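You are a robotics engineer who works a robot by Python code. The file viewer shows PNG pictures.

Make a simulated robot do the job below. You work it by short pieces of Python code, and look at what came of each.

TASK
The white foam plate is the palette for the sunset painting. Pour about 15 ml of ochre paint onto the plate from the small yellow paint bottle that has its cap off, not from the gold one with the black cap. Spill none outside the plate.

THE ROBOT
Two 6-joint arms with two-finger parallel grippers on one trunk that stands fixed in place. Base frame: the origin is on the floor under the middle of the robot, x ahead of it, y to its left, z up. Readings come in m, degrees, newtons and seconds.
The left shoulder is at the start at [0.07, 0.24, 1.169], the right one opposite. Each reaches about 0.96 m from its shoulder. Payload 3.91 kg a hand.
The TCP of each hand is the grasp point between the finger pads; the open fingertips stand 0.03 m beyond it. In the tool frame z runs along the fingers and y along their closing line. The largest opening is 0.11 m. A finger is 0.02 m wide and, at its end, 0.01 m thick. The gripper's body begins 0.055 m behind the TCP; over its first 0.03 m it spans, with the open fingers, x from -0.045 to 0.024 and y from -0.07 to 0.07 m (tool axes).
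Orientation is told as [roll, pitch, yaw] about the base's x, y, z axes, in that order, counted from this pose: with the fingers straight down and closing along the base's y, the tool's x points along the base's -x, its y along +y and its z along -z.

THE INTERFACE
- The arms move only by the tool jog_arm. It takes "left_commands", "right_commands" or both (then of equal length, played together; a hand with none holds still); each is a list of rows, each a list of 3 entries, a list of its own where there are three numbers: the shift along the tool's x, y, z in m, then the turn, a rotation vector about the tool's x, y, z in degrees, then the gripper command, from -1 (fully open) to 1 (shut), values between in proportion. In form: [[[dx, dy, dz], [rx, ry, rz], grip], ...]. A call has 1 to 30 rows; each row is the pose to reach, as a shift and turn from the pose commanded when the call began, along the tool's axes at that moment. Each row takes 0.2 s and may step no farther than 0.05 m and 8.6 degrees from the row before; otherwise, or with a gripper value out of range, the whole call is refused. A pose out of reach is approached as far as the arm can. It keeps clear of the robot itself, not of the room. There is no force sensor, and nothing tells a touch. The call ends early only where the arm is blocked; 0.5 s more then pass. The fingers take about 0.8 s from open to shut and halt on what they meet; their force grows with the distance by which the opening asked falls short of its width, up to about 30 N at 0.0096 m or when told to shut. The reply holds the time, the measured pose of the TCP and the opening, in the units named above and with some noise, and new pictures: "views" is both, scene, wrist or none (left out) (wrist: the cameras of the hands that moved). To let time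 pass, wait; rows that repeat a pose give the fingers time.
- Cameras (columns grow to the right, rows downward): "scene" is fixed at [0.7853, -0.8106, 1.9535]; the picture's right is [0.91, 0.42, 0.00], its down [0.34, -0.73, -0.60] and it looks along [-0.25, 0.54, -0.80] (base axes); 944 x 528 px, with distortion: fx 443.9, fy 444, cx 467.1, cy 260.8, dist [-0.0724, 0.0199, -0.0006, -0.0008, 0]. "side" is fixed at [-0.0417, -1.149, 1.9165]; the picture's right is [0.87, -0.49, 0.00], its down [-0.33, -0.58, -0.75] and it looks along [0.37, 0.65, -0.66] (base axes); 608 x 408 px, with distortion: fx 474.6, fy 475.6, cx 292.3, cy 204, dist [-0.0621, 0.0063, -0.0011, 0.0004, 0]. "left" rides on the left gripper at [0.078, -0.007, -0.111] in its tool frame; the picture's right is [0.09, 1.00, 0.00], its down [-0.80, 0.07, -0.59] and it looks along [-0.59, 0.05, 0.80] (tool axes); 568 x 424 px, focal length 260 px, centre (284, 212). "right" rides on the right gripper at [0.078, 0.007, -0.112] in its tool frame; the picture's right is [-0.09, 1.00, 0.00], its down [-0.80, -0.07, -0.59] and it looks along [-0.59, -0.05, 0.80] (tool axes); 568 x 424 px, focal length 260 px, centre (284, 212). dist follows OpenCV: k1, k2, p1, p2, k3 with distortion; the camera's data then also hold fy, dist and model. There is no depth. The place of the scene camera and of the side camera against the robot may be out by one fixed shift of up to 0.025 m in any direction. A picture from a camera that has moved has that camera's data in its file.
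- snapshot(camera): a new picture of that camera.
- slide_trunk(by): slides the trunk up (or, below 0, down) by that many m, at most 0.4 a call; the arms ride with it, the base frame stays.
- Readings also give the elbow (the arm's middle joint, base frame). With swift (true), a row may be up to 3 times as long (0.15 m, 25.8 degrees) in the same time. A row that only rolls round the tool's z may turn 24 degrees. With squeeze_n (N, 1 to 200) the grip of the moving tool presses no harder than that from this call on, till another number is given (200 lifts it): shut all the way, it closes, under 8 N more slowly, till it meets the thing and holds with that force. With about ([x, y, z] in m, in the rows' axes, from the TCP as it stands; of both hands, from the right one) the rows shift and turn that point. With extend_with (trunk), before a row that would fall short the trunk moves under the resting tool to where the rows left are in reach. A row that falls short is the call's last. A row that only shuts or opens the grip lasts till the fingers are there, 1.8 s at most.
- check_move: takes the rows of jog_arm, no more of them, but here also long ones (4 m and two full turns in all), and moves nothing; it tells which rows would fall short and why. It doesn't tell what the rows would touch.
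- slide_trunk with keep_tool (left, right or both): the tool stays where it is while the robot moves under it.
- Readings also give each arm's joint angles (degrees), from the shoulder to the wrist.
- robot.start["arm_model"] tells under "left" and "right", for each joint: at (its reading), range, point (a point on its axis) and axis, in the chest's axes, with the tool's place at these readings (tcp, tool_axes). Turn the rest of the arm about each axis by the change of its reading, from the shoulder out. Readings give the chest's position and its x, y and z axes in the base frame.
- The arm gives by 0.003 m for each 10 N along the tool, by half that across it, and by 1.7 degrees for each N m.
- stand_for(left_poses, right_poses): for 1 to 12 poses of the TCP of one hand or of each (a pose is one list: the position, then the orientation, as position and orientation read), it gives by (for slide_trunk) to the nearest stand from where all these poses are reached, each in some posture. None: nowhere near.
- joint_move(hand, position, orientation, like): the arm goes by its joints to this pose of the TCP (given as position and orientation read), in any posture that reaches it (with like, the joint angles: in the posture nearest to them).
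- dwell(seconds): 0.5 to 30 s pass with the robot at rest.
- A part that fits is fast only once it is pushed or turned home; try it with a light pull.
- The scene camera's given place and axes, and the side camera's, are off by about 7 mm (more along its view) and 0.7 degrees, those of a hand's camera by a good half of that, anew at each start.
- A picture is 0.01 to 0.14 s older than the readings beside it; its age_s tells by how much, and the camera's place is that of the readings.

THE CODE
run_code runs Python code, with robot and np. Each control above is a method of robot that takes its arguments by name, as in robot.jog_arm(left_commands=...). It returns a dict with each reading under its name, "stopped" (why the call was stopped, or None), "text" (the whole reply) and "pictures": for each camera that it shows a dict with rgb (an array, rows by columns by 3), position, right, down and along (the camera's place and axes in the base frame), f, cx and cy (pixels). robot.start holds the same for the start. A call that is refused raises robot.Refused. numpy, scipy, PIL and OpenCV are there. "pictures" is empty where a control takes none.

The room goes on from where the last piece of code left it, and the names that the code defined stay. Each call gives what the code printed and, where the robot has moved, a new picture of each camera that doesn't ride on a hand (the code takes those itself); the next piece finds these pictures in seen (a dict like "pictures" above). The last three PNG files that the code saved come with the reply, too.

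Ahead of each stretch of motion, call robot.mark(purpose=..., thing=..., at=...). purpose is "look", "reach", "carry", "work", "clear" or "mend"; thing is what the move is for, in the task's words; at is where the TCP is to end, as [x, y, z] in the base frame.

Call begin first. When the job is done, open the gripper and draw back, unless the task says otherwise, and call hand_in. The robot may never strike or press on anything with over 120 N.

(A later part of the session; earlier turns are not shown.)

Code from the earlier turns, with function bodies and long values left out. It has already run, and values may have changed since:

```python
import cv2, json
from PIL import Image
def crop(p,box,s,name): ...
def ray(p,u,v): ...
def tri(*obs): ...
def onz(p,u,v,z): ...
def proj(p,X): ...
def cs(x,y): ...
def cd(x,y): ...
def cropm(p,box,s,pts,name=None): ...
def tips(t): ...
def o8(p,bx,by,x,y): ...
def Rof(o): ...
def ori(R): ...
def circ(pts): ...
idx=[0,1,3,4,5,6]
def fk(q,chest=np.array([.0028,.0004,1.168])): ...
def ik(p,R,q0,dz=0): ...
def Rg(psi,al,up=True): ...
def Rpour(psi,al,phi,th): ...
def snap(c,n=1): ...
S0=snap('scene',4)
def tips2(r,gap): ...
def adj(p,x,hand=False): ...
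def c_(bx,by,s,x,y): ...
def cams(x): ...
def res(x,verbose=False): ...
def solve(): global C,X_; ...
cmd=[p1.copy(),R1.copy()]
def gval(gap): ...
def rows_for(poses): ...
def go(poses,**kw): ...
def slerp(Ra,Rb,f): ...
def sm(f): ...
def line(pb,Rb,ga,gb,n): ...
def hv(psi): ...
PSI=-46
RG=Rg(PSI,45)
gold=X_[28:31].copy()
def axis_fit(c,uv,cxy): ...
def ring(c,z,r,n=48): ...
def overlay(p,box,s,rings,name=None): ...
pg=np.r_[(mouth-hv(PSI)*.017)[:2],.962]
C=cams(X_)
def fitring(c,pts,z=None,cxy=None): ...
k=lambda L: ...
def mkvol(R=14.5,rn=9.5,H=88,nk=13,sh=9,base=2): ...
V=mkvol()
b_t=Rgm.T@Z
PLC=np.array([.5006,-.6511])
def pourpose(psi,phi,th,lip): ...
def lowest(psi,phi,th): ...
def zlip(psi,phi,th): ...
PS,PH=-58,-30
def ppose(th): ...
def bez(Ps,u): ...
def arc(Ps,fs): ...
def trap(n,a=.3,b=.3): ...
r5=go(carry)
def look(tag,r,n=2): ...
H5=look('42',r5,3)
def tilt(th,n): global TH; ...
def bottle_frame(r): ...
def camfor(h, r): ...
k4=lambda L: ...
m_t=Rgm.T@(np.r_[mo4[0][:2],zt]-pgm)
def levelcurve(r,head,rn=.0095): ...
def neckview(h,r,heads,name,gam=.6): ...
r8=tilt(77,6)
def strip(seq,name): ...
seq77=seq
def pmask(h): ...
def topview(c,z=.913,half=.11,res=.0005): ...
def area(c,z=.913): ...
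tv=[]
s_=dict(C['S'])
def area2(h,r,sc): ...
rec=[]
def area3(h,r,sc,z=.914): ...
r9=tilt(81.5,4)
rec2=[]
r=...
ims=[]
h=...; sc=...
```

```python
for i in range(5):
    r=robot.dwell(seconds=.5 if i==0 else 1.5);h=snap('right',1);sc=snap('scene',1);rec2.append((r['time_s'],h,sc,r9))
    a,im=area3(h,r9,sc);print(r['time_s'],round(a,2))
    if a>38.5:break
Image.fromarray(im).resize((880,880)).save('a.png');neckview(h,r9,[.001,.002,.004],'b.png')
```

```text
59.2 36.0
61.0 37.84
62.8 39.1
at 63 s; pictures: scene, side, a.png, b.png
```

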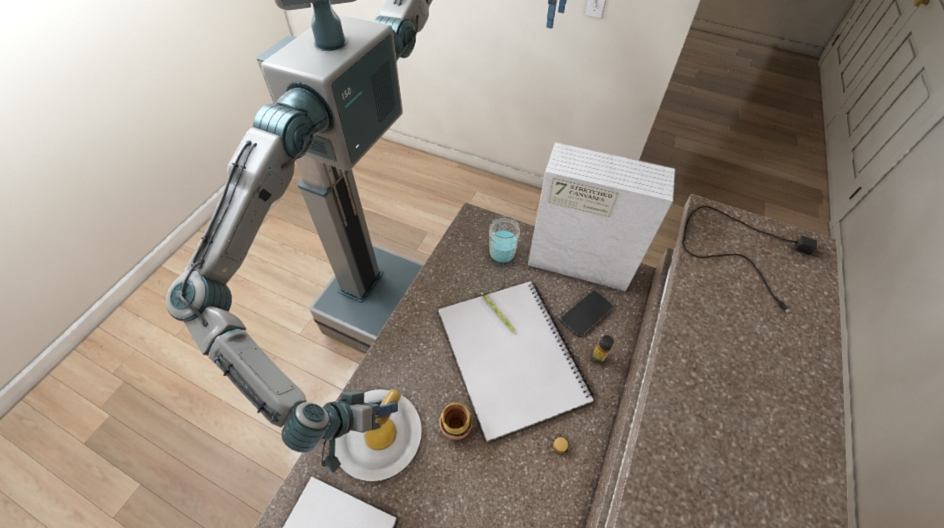

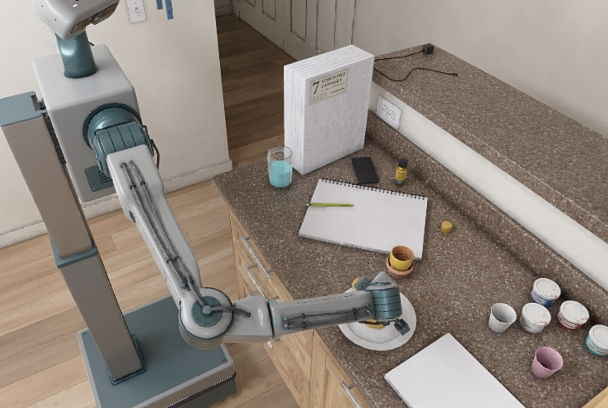

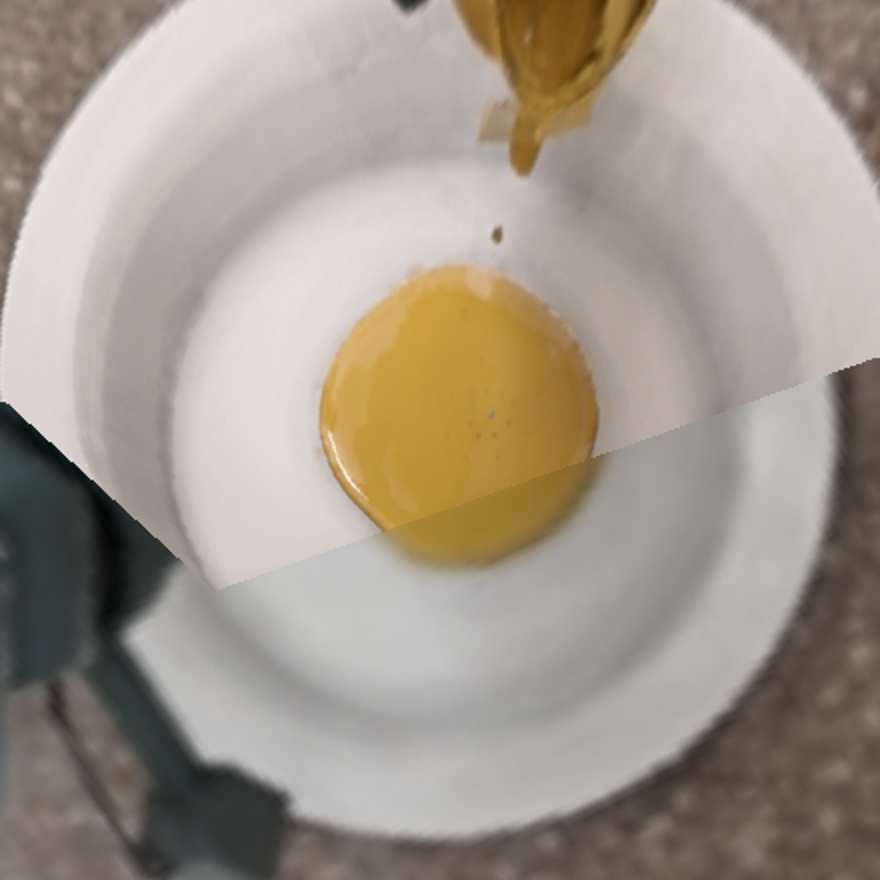

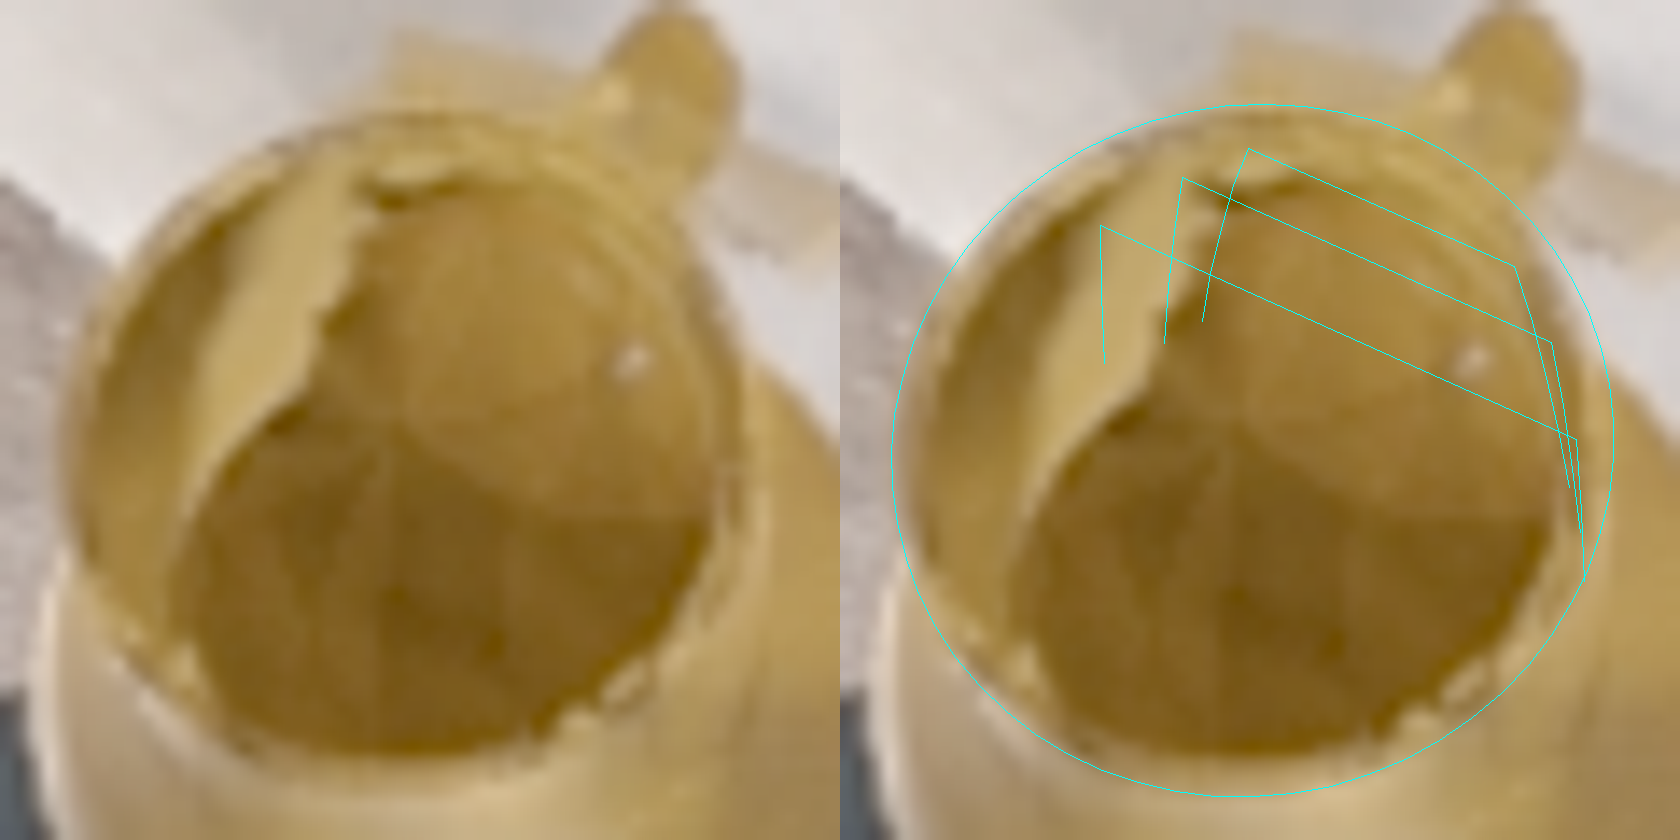

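```python
robot.mark(purpose='work',thing='end the pour of ochre paint over the white foam plate',at=ppose(45)[0].round(4).tolist())
r10=tilt(45,9)
r=robot.dwell(seconds=1.5)
H10=look('45',r10,3);sc=snap('scene',2)
a,im=area3(H10,r10,sc);print(a);Image.fromarray(im).resize((880,880)).save('c.png')
```

```text
t 65.3 stopped None pos [0.4954, -0.6035, 1.0006] err [0.0004 0.0013 0.0004] [ 0.07  0.2  -0.06] gap 0.0297 q [-13.8, 82.2, 0.0, 97.5, 82.6, -56.4, -106.6] chest 1.3189
tilt 45.06
41.9225
at 68 s; pictures: scene, side, a.png, b.png, c.png
```

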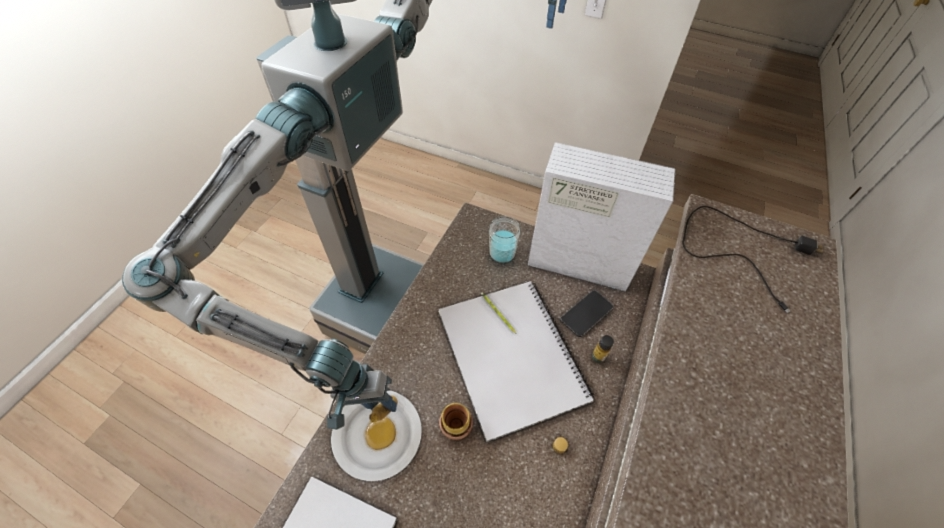

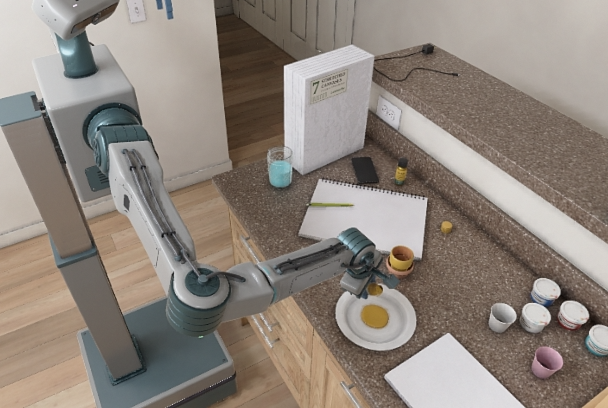

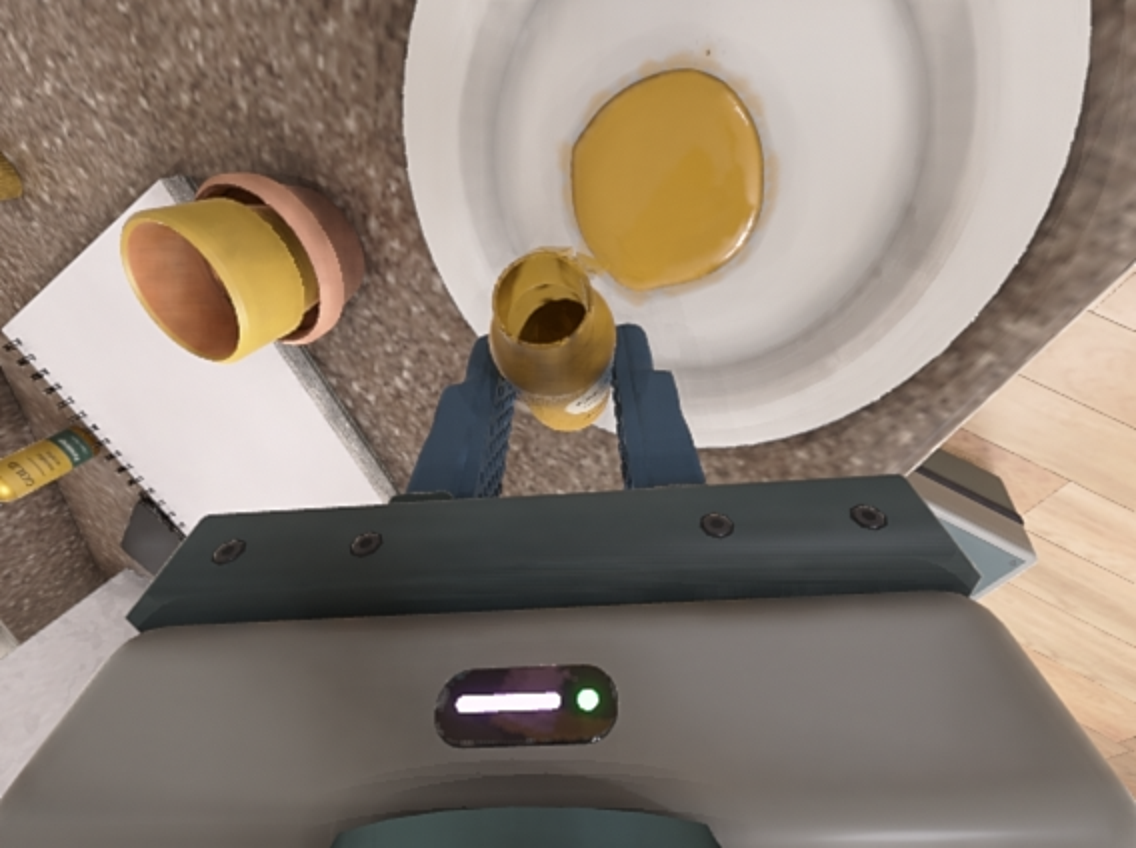

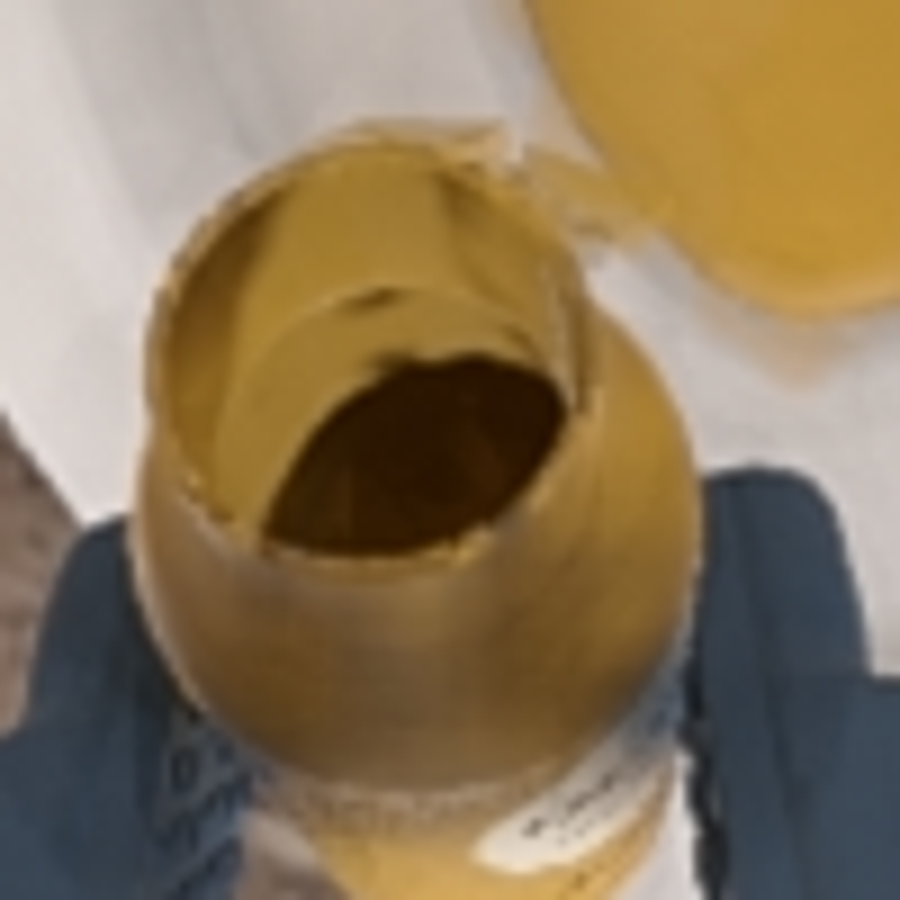

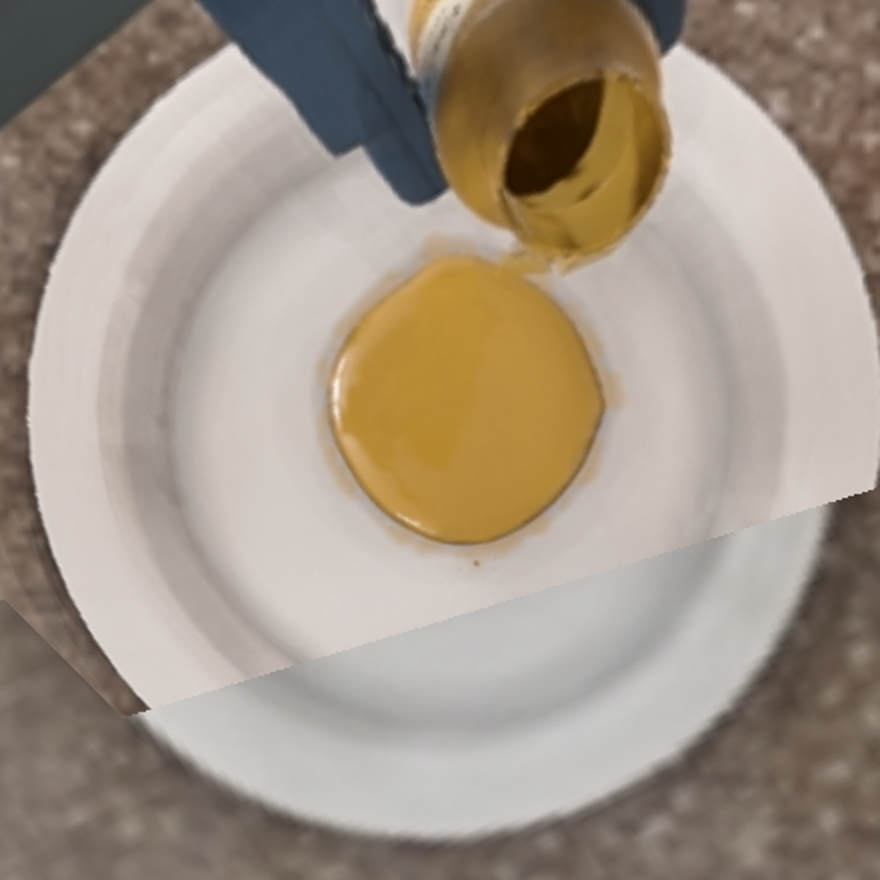

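```python
from scipy.optimize import brentq
def levelring(r,vol,R=14.5):
    Vf=mkvol(R=R);m,b,dn,sd=bottle_frame(r);th=np.degrees(np.arccos(b[2]))
    hd=brentq(lambda x:Vf(th,x)-vol,-70,10)/1000;zl=(m+dn*.0095)[2]+hd;out=[]
    for a in np.linspace(-np.pi,np.pi,90):
        u=dn*np.cos(a)+sd*np.sin(a)
        f=lambda d:(m-b*d+u*np.interp(d,[0,.013,.022,.09],[.0095,.0095,R/1000,R/1000]))[2]-zl
        try:d=brentq(f,0,.12)
        except: continue
        out.append(m-b*d+u*np.interp(d,[0,.013,.022,.09],[.0095,.0095,R/1000,R/1000]))
    return np.array(out)
def lv(h,r,vols,gam,R=14.5):
    c=camfor(h,r);c['rgb']=(255*(h['rgb']/255.)**gam).astype(np.uint8)
    W=Image.new('RGB',(1680,840));W.paste(overlay(c,(242,118,302,178),14,[]),(0,0));W.paste(overlay(c,(242,118,302,178),14,[levelring(r,v,R) for v in vols]),(840,0));return W
H10b=snap('right',6)
lv(H10b,r10,[21,24.3,28],.55).save('a.png')
c=dict(H5);x=H5['rgb'].astype(float);c['rgb']=np.clip(x*2.2,0,255).astype(np.uint8)
lv(c,r5,[36,39.8,43],1).save('b.png')
Image.fromarray(H10b['rgb']).crop((265,10,405,160)).resize((1120,1200),Image.BICUBIC).save('c.png')
```

```text
at 70 s; pictures: a.png, b.png, c.png
```

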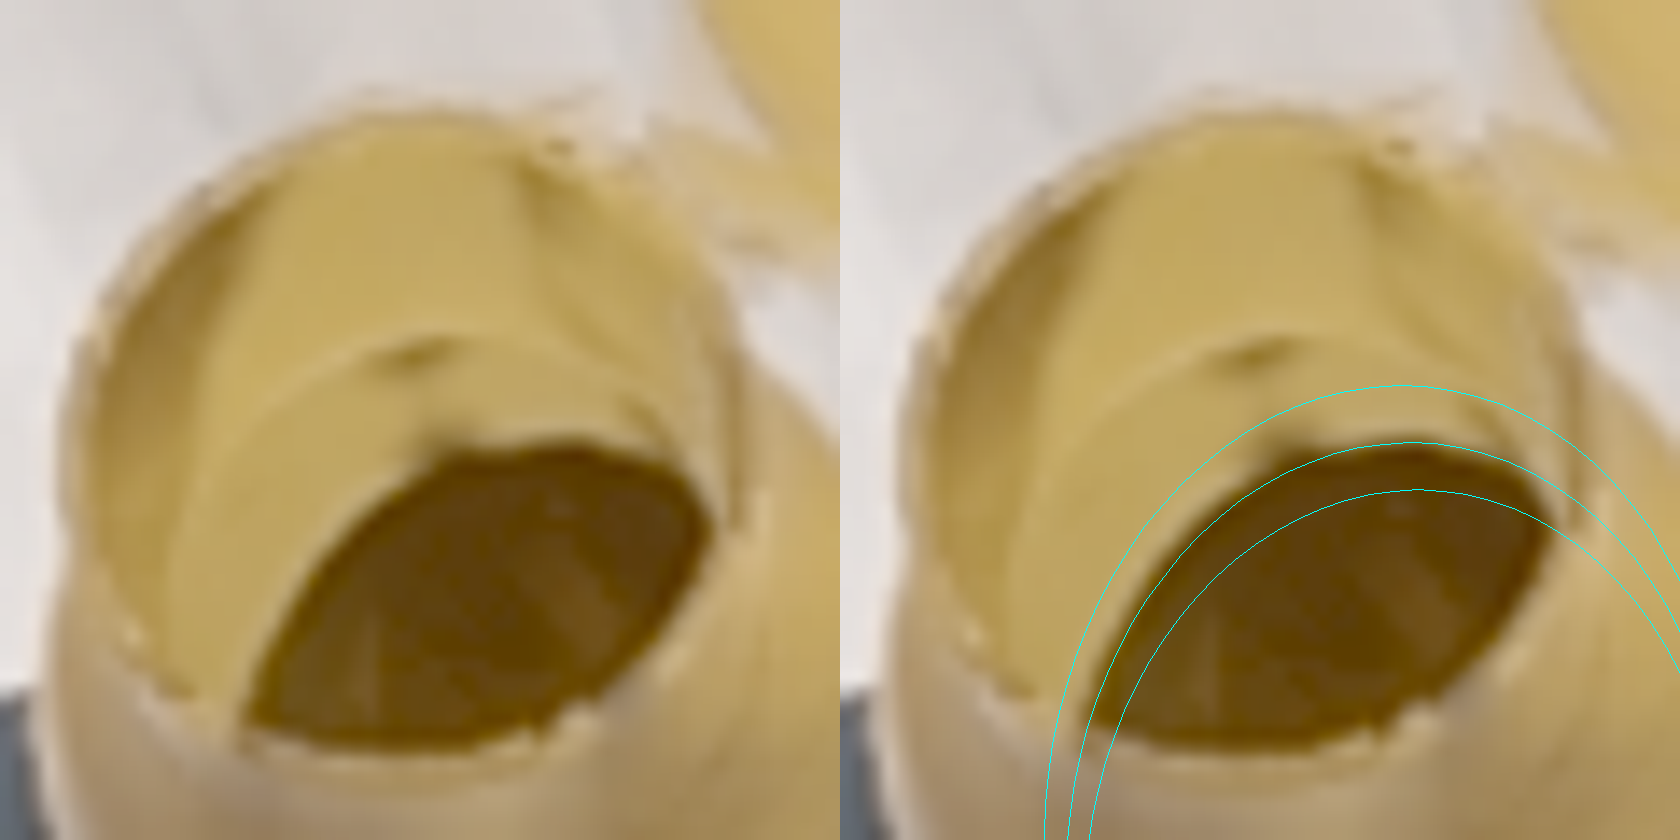

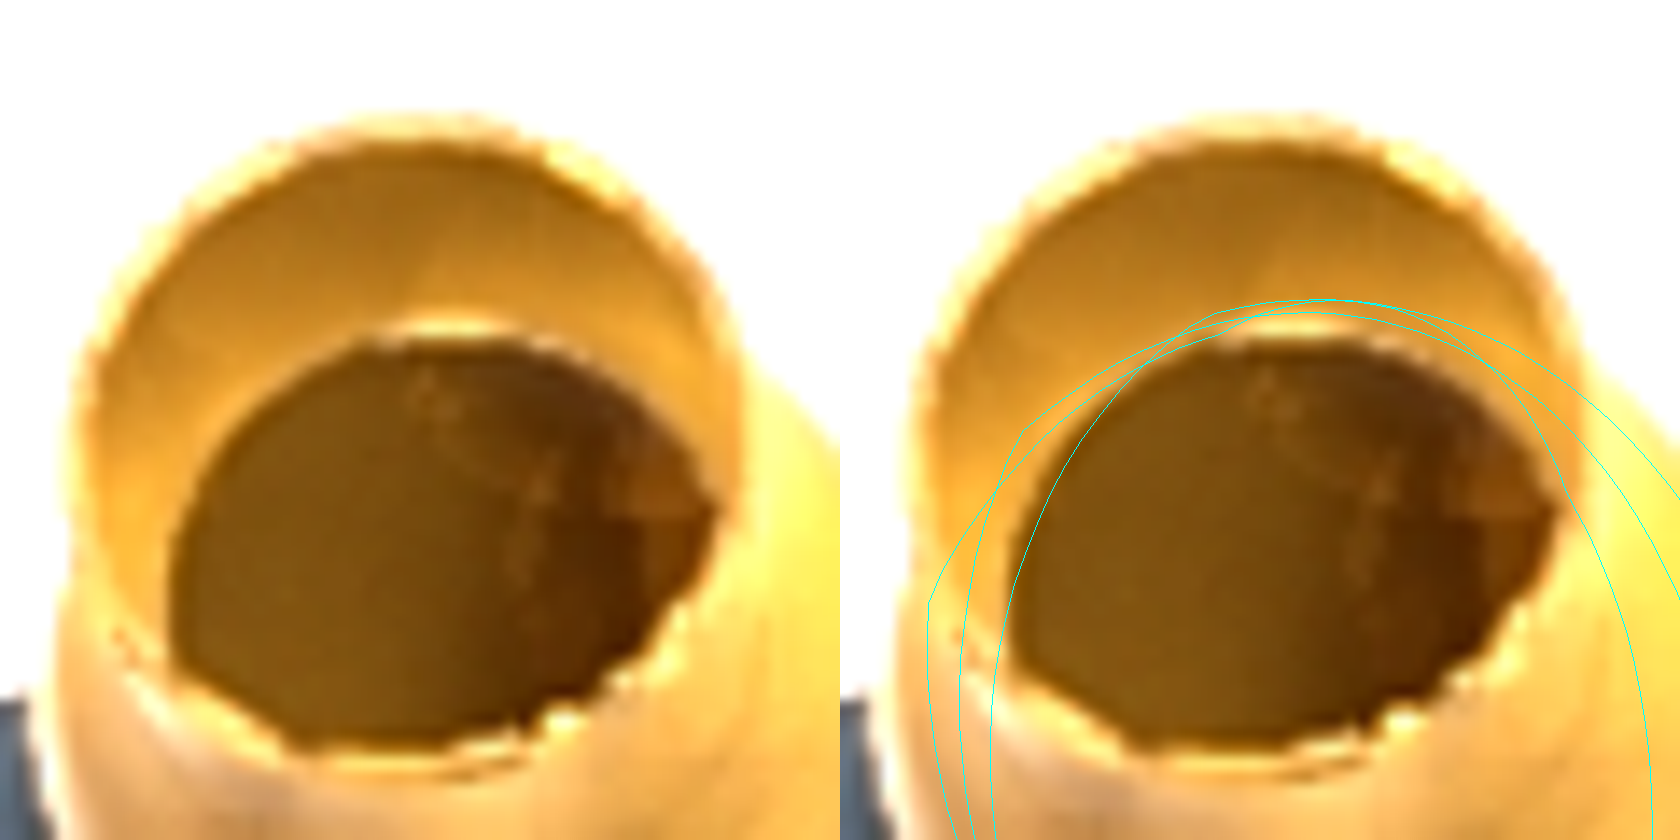

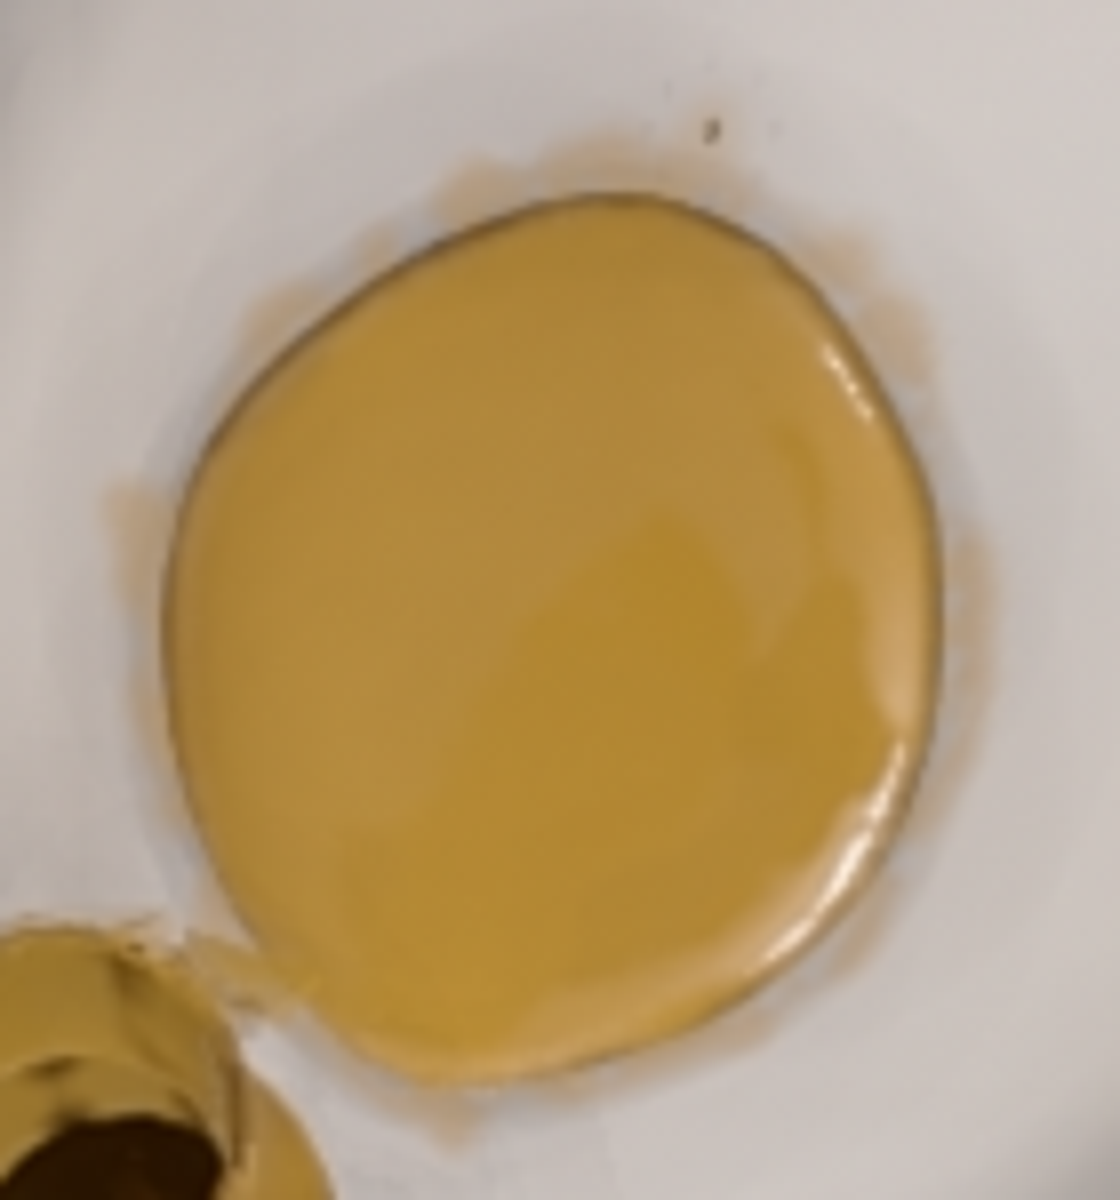

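```python
pb=pg+[-.004,.003,-.0005]
Ps=[cmd[0].copy(),[.55,-.42,1.07],[.84,-.22,1.09],pb+[-.010,.003,.10],pb]
N=28;fs=trap(N,.28,.42);pts,L=arc(Ps,fs)
back=[]
for i,(p,f) in enumerate(zip(pts,fs)):
    psi=PS+(PSI-PS)*sm(np.clip((f-.2)/.6,0,1));th=45*(1-sm(np.clip((i+1)/11,0,1)))
    back.append((p,Rpour(psi,45,PH,th)[0],1.0))
q=np.array(r10['right_joint angles']);ok=True
for p,R,g in back:
    q,e,pp=ik(p,R,q,.15);bot=p+R@(m_t-b_t*.088);dg=np.linalg.norm(bot[:2]-gold[:2]);dp=np.linalg.norm(bot[:2]-[.65,-.556])
    print(bot.round(3),round(dg,3),round(dp,3),q[idx].round(0),round(e,4))
    ok&=e<.001 and dg>.035 and dp>.085
ck=robot.check_move(right_commands=rows_for(back))['text'];print(ck,ok)
if ok and 'every row is in reach' in ck:
    robot.mark(purpose='carry',thing='small yellow paint bottle with its cap off',at=pb.round(4).tolist())
    r11=go(back);H11=look('down',r11,2)
```

```text
[ 0.505 -0.575  0.951] 0.509 0.146 [ -12.   81.   98.   80.  -58. -106.] 0.0
[ 0.507 -0.572  0.952] 0.505 0.144 [ -10.   79.  100.   74.  -62. -103.] 0.0
[ 0.511 -0.566  0.954] 0.499 0.14 [  -7.   75.  103.   66.  -67. -101.] 0.0
[ 0.516 -0.558  0.957] 0.489 0.134 [  -2.   69.  106.   55.  -76. -100.] 0.0
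[ 0.524 -0.547  0.961] 0.476 0.126 [   3.   61.  109.   44.  -85. -101.] 0.0
[ 0.536 -0.532  0.967] 0.458 0.117 [   8.   52.  111.   31.  -94. -106.] 0.0
[ 0.55  -0.515  0.973] 0.436 0.108 [  13.   42.  113.   17. -101. -113.] 0.0
[ 0.569 -0.494  0.981] 0.409 0.102 [  17.   32.  112.    2. -105. -122.] 0.0
[ 0.589 -0.472  0.988] 0.379 0.103 [  20.   23.  111.  -10. -105. -130.] 0.0
[ 0.611 -0.449  0.994] 0.348 0.114 [  23.   16.  109.  -20. -103. -136.] 0.0
[ 0.634 -0.425  0.999] 0.316 0.132 [  26.   11.  106.  -25. -101. -139.] 0.0
[ 0.658 -0.4    1.003] 0.282 0.156 [  28.    6.  103.  -29. -100. -141.] 0.0
[ 0.683 -0.376  1.007] 0.249 0.183 [  31.    3.   99.  -31.  -97. -142.] 0.0
[ 0.708 -0.353  1.009] 0.216 0.211 [  34.   -0.   95.  -34.  -95. -143.] 0.0
[ 0.733 -0.33   1.01 ] 0.183 0.241 [  36.   -3.   90.  -35.  -93. -143.] 0.0
[ 0.759 -0.308  1.01 ] 0.15 0.272 [  39.   -5.   84.  -37.  -90. -142.] 0.0
[ 0.785 -0.286  1.008] 0.119 0.302 [  42.   -7.   78.  -38.  -87. -140.] 0.0
[ 0.809 -0.268  1.004] 0.092 0.329 [  45.   -9.   72.  -39.  -85. -137.] 0.0
[ 0.83  -0.252  0.997] 0.07 0.354 [  48.  -10.   65.  -40.  -82. -134.] 0.0
[ 0.848 -0.239  0.987] 0.054 0.374 [  51.  -10.   58.  -41.  -79. -131.] 0.0
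[ 0.862 -0.23   0.973] 0.046 0.389 [  53.  -10.   51.  -42.  -76. -127.] 0.0
[ 0.871 -0.225  0.957] 0.042 0.399 [  54.  -11.   46.  -43.  -74. -125.] 0.0
[ 0.876 -0.223  0.942] 0.041 0.403 [  55.  -10.   42.  -43.  -71. -122.] 0.0
[ 0.879 -0.222  0.93 ] 0.04 0.405 [  56.  -10.   39.  -44.  -69. -120.] 0.0
[ 0.88  -0.222  0.92 ] 0.039 0.406 [  56.  -10.   37.  -44.  -68. -119.] 0.0
[ 0.881 -0.222  0.912] 0.038 0.406 [  56.  -10.   35.  -44.  -67. -118.] 0.0
[ 0.881 -0.222  0.908] 0.038 0.406 [  56.  -10.   34.  -44.  -66. -118.] 0.0
[ 0.881 -0.222  0.907] 0.038 0.406 [  56.  -10.   34.  -45.  -66. -117.] 0.0
every row is in reach True
t 78.2 stopped None pos [0.8678, -0.2087, 0.9626] err [0.     0.0015 0.0011] [-0.12 -0.02 -0.17] gap 0.0297 q [55.7, -10.1, 0.0, 35.5, -44.4, -66.8, -117.8] chest 1.3195
tilt 0.21
at 78 s; pictures: scene, side, a.png, b.png
```

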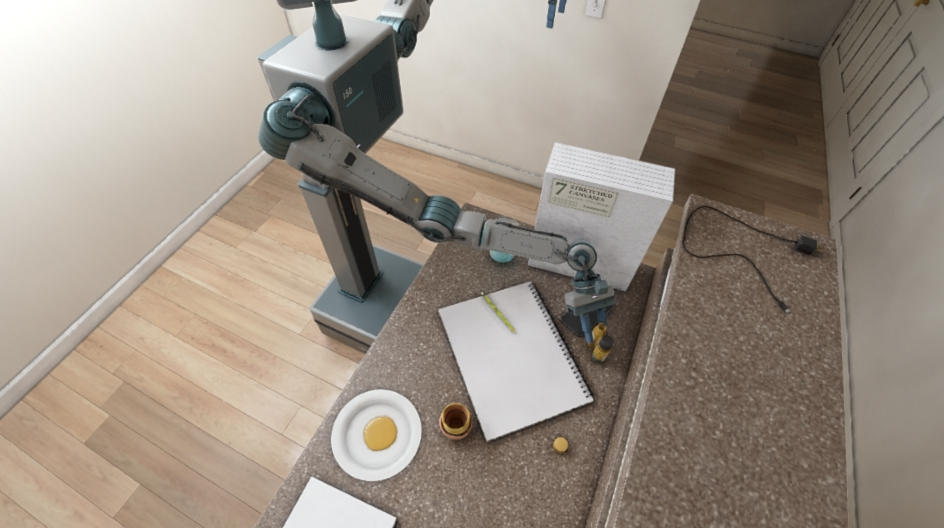

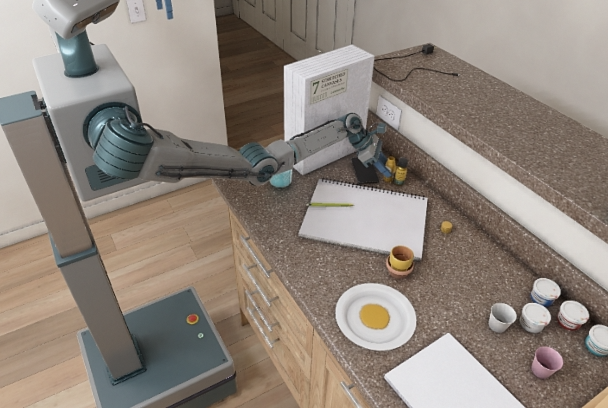

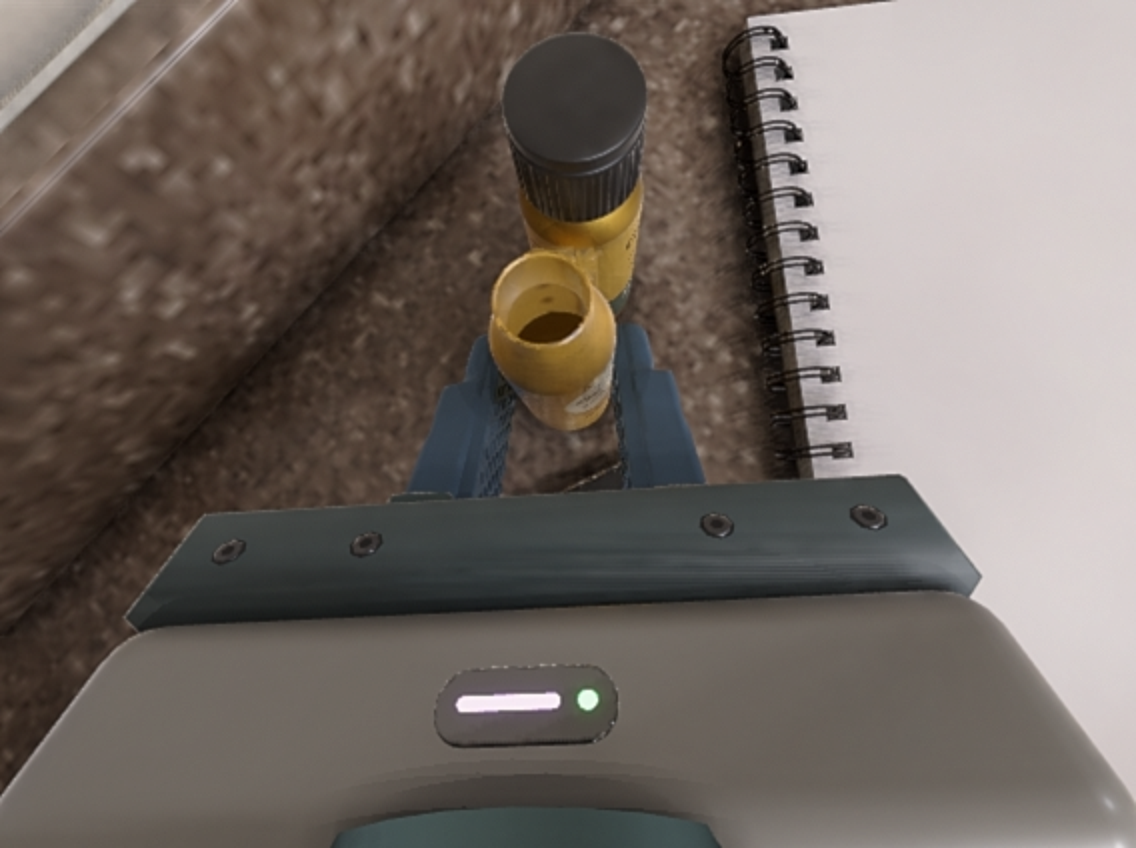

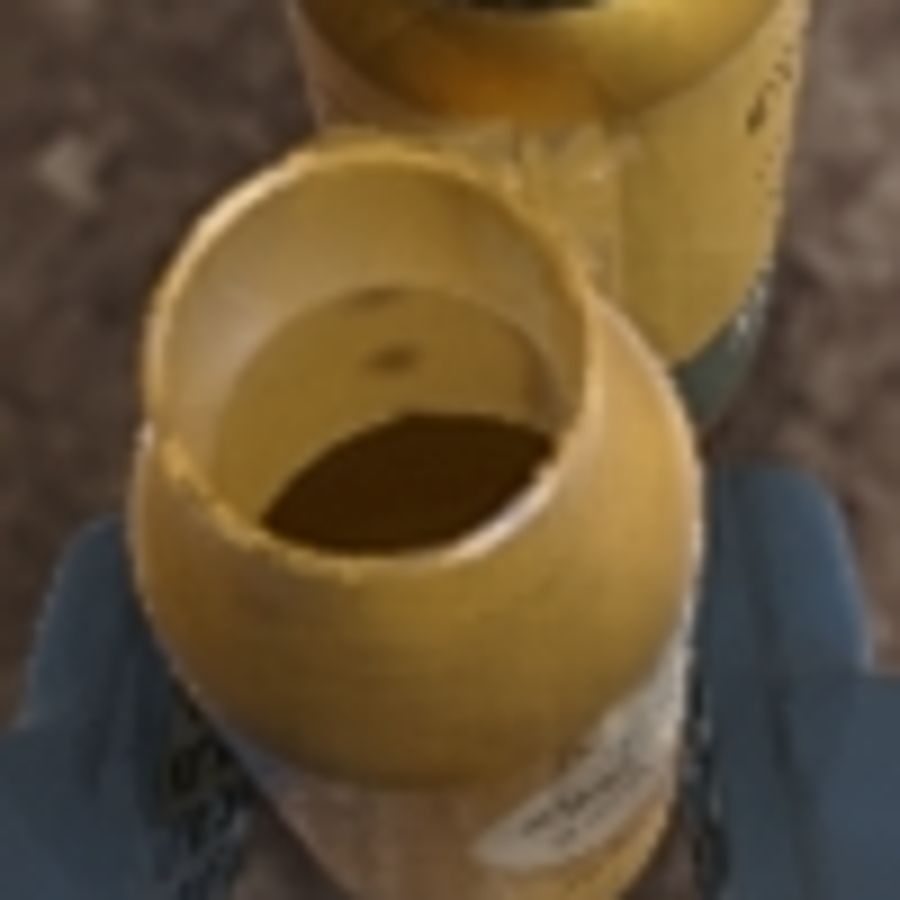

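```python
pf=np.array([.76,-.27,1.12]);Rf=Rg(-42,45)
robot.mark(purpose='clear',thing='small yellow paint bottle with its cap off',at=pf.tolist())
r12=go([(pb,RG,gval(.062))])
assert r12['right_finger_gap']>.055
fs=trap(12,.35,.3);pts,L=arc([pb,pb+[-.003,0,.11],[.85,-.22,1.11],pf],fs)
out=[(p,slerp(RG,Rf,sm(f)),gval(.062)+(-1-gval(.062))*np.clip((f-.3)/.5,0,1)) for p,f in zip(pts,fs)]
r13=go(out)
H13=snap('right',3);Image.fromarray(H13['rgb']).resize((1136,848),Image.BICUBIC).save('a.png')
S9=snap('scene',4);D9=snap('side',4)
W=Image.new('RGB',(1980,960))
for i,p in enumerate((S0,S9)): W.paste(Image.fromarray(p['rgb']).crop((320,200,650,520)).resize((990,960),Image.BICUBIC),(990*i,0))
W.save('b.png')
lv(H11,r11,[21,24.3,28],.6).save('c.png')
```

```text
t 80.0 stopped None pos [0.8678, -0.2113, 0.96] err [ 0.     -0.0011 -0.0015] [-0.12 -0.02 -0.07] gap 0.0615 q [55.7, -10.1, 0.0, 35.4, -44.4, -66.6, -117.8] chest 1.3194
t 82.7 stopped None pos [0.7586, -0.2714, 1.1221] err [-0.0014 -0.0014  0.0021] [-0.01 -0.12 -0.13] gap 0.1096 q [44.2, -7.2, 0.0, 85.7, -35.5, -92.9, -148.3] chest 1.3194
at 83 s; pictures: scene, side, a.png, b.png, c.png
```

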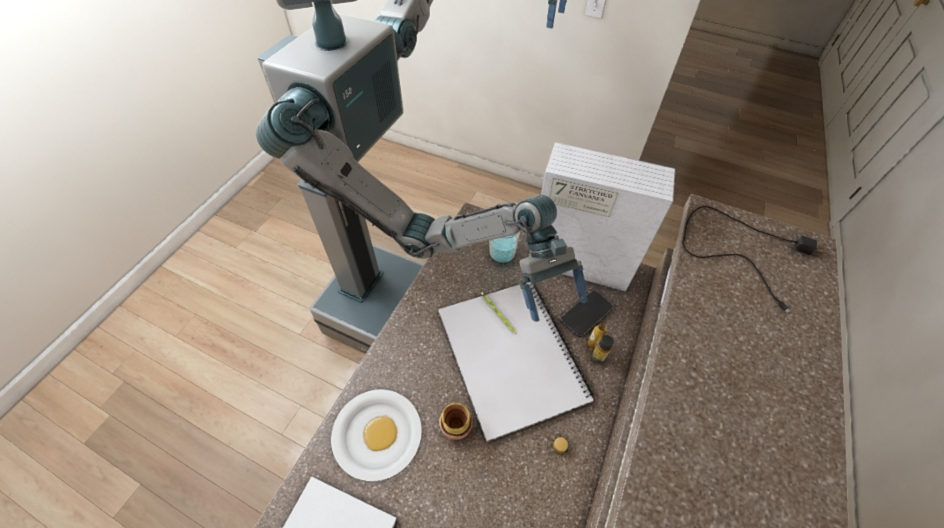

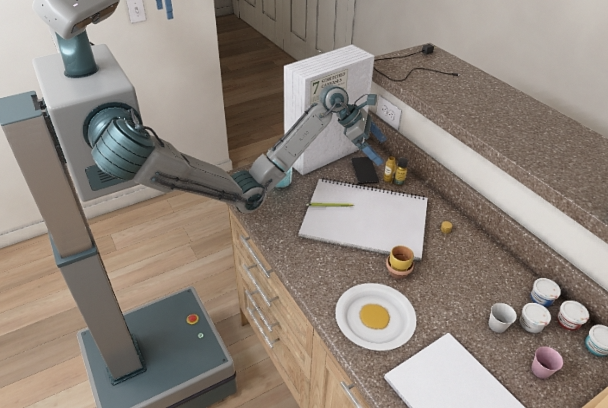

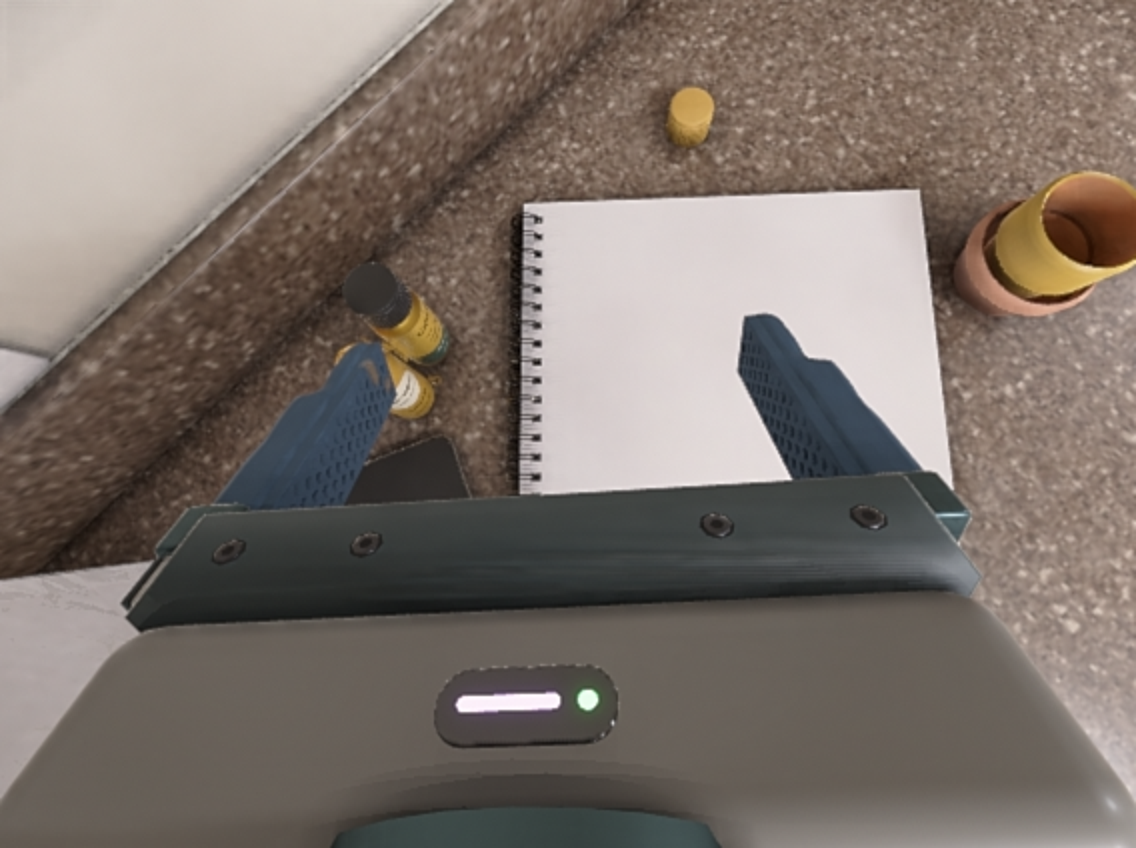

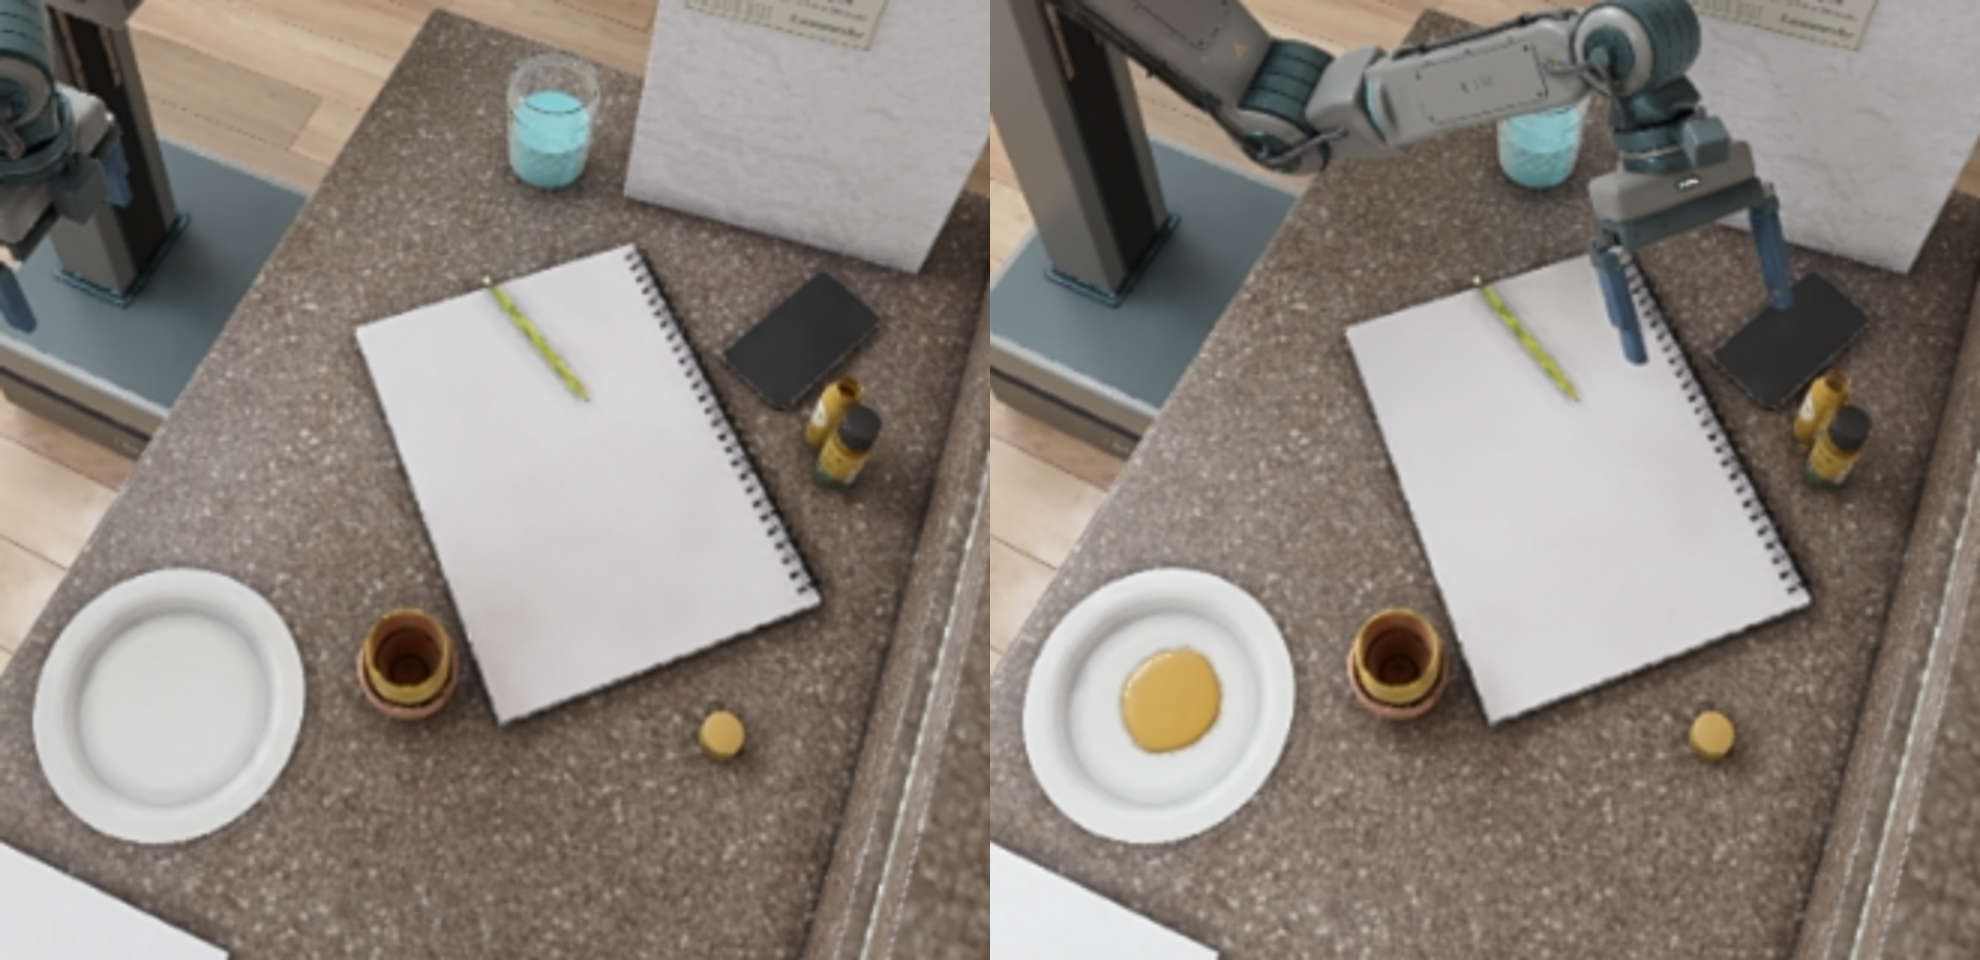

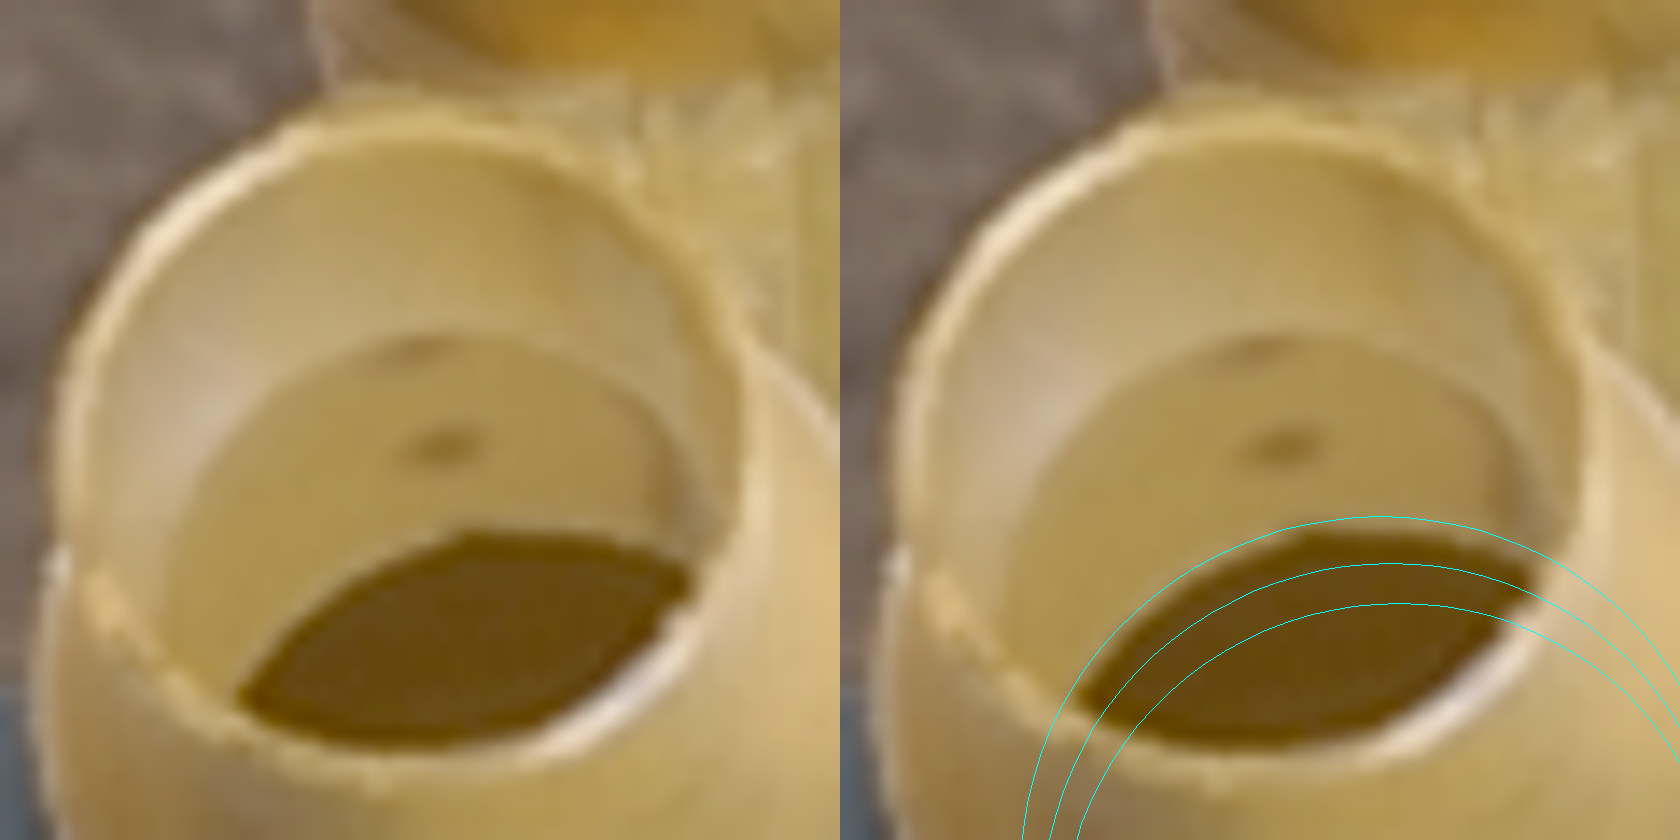

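```python
h=snap('right',6)
crop(h,(155,120,245,225),11,'a.png')
W=Image.new('RGB',(1600,900));W.paste(overlay(S9,(580,315,620,360),20,[]),(0,0));W.paste(overlay(D9,(375,148,415,193),20,[]),(800,0));W.save('b.png')
s_=dict(C['S']);s_['rgb']=S9['rgb'];print(area(s_)[0])
```

```text
38.5
at 83 s; pictures: a.png, b.png
```

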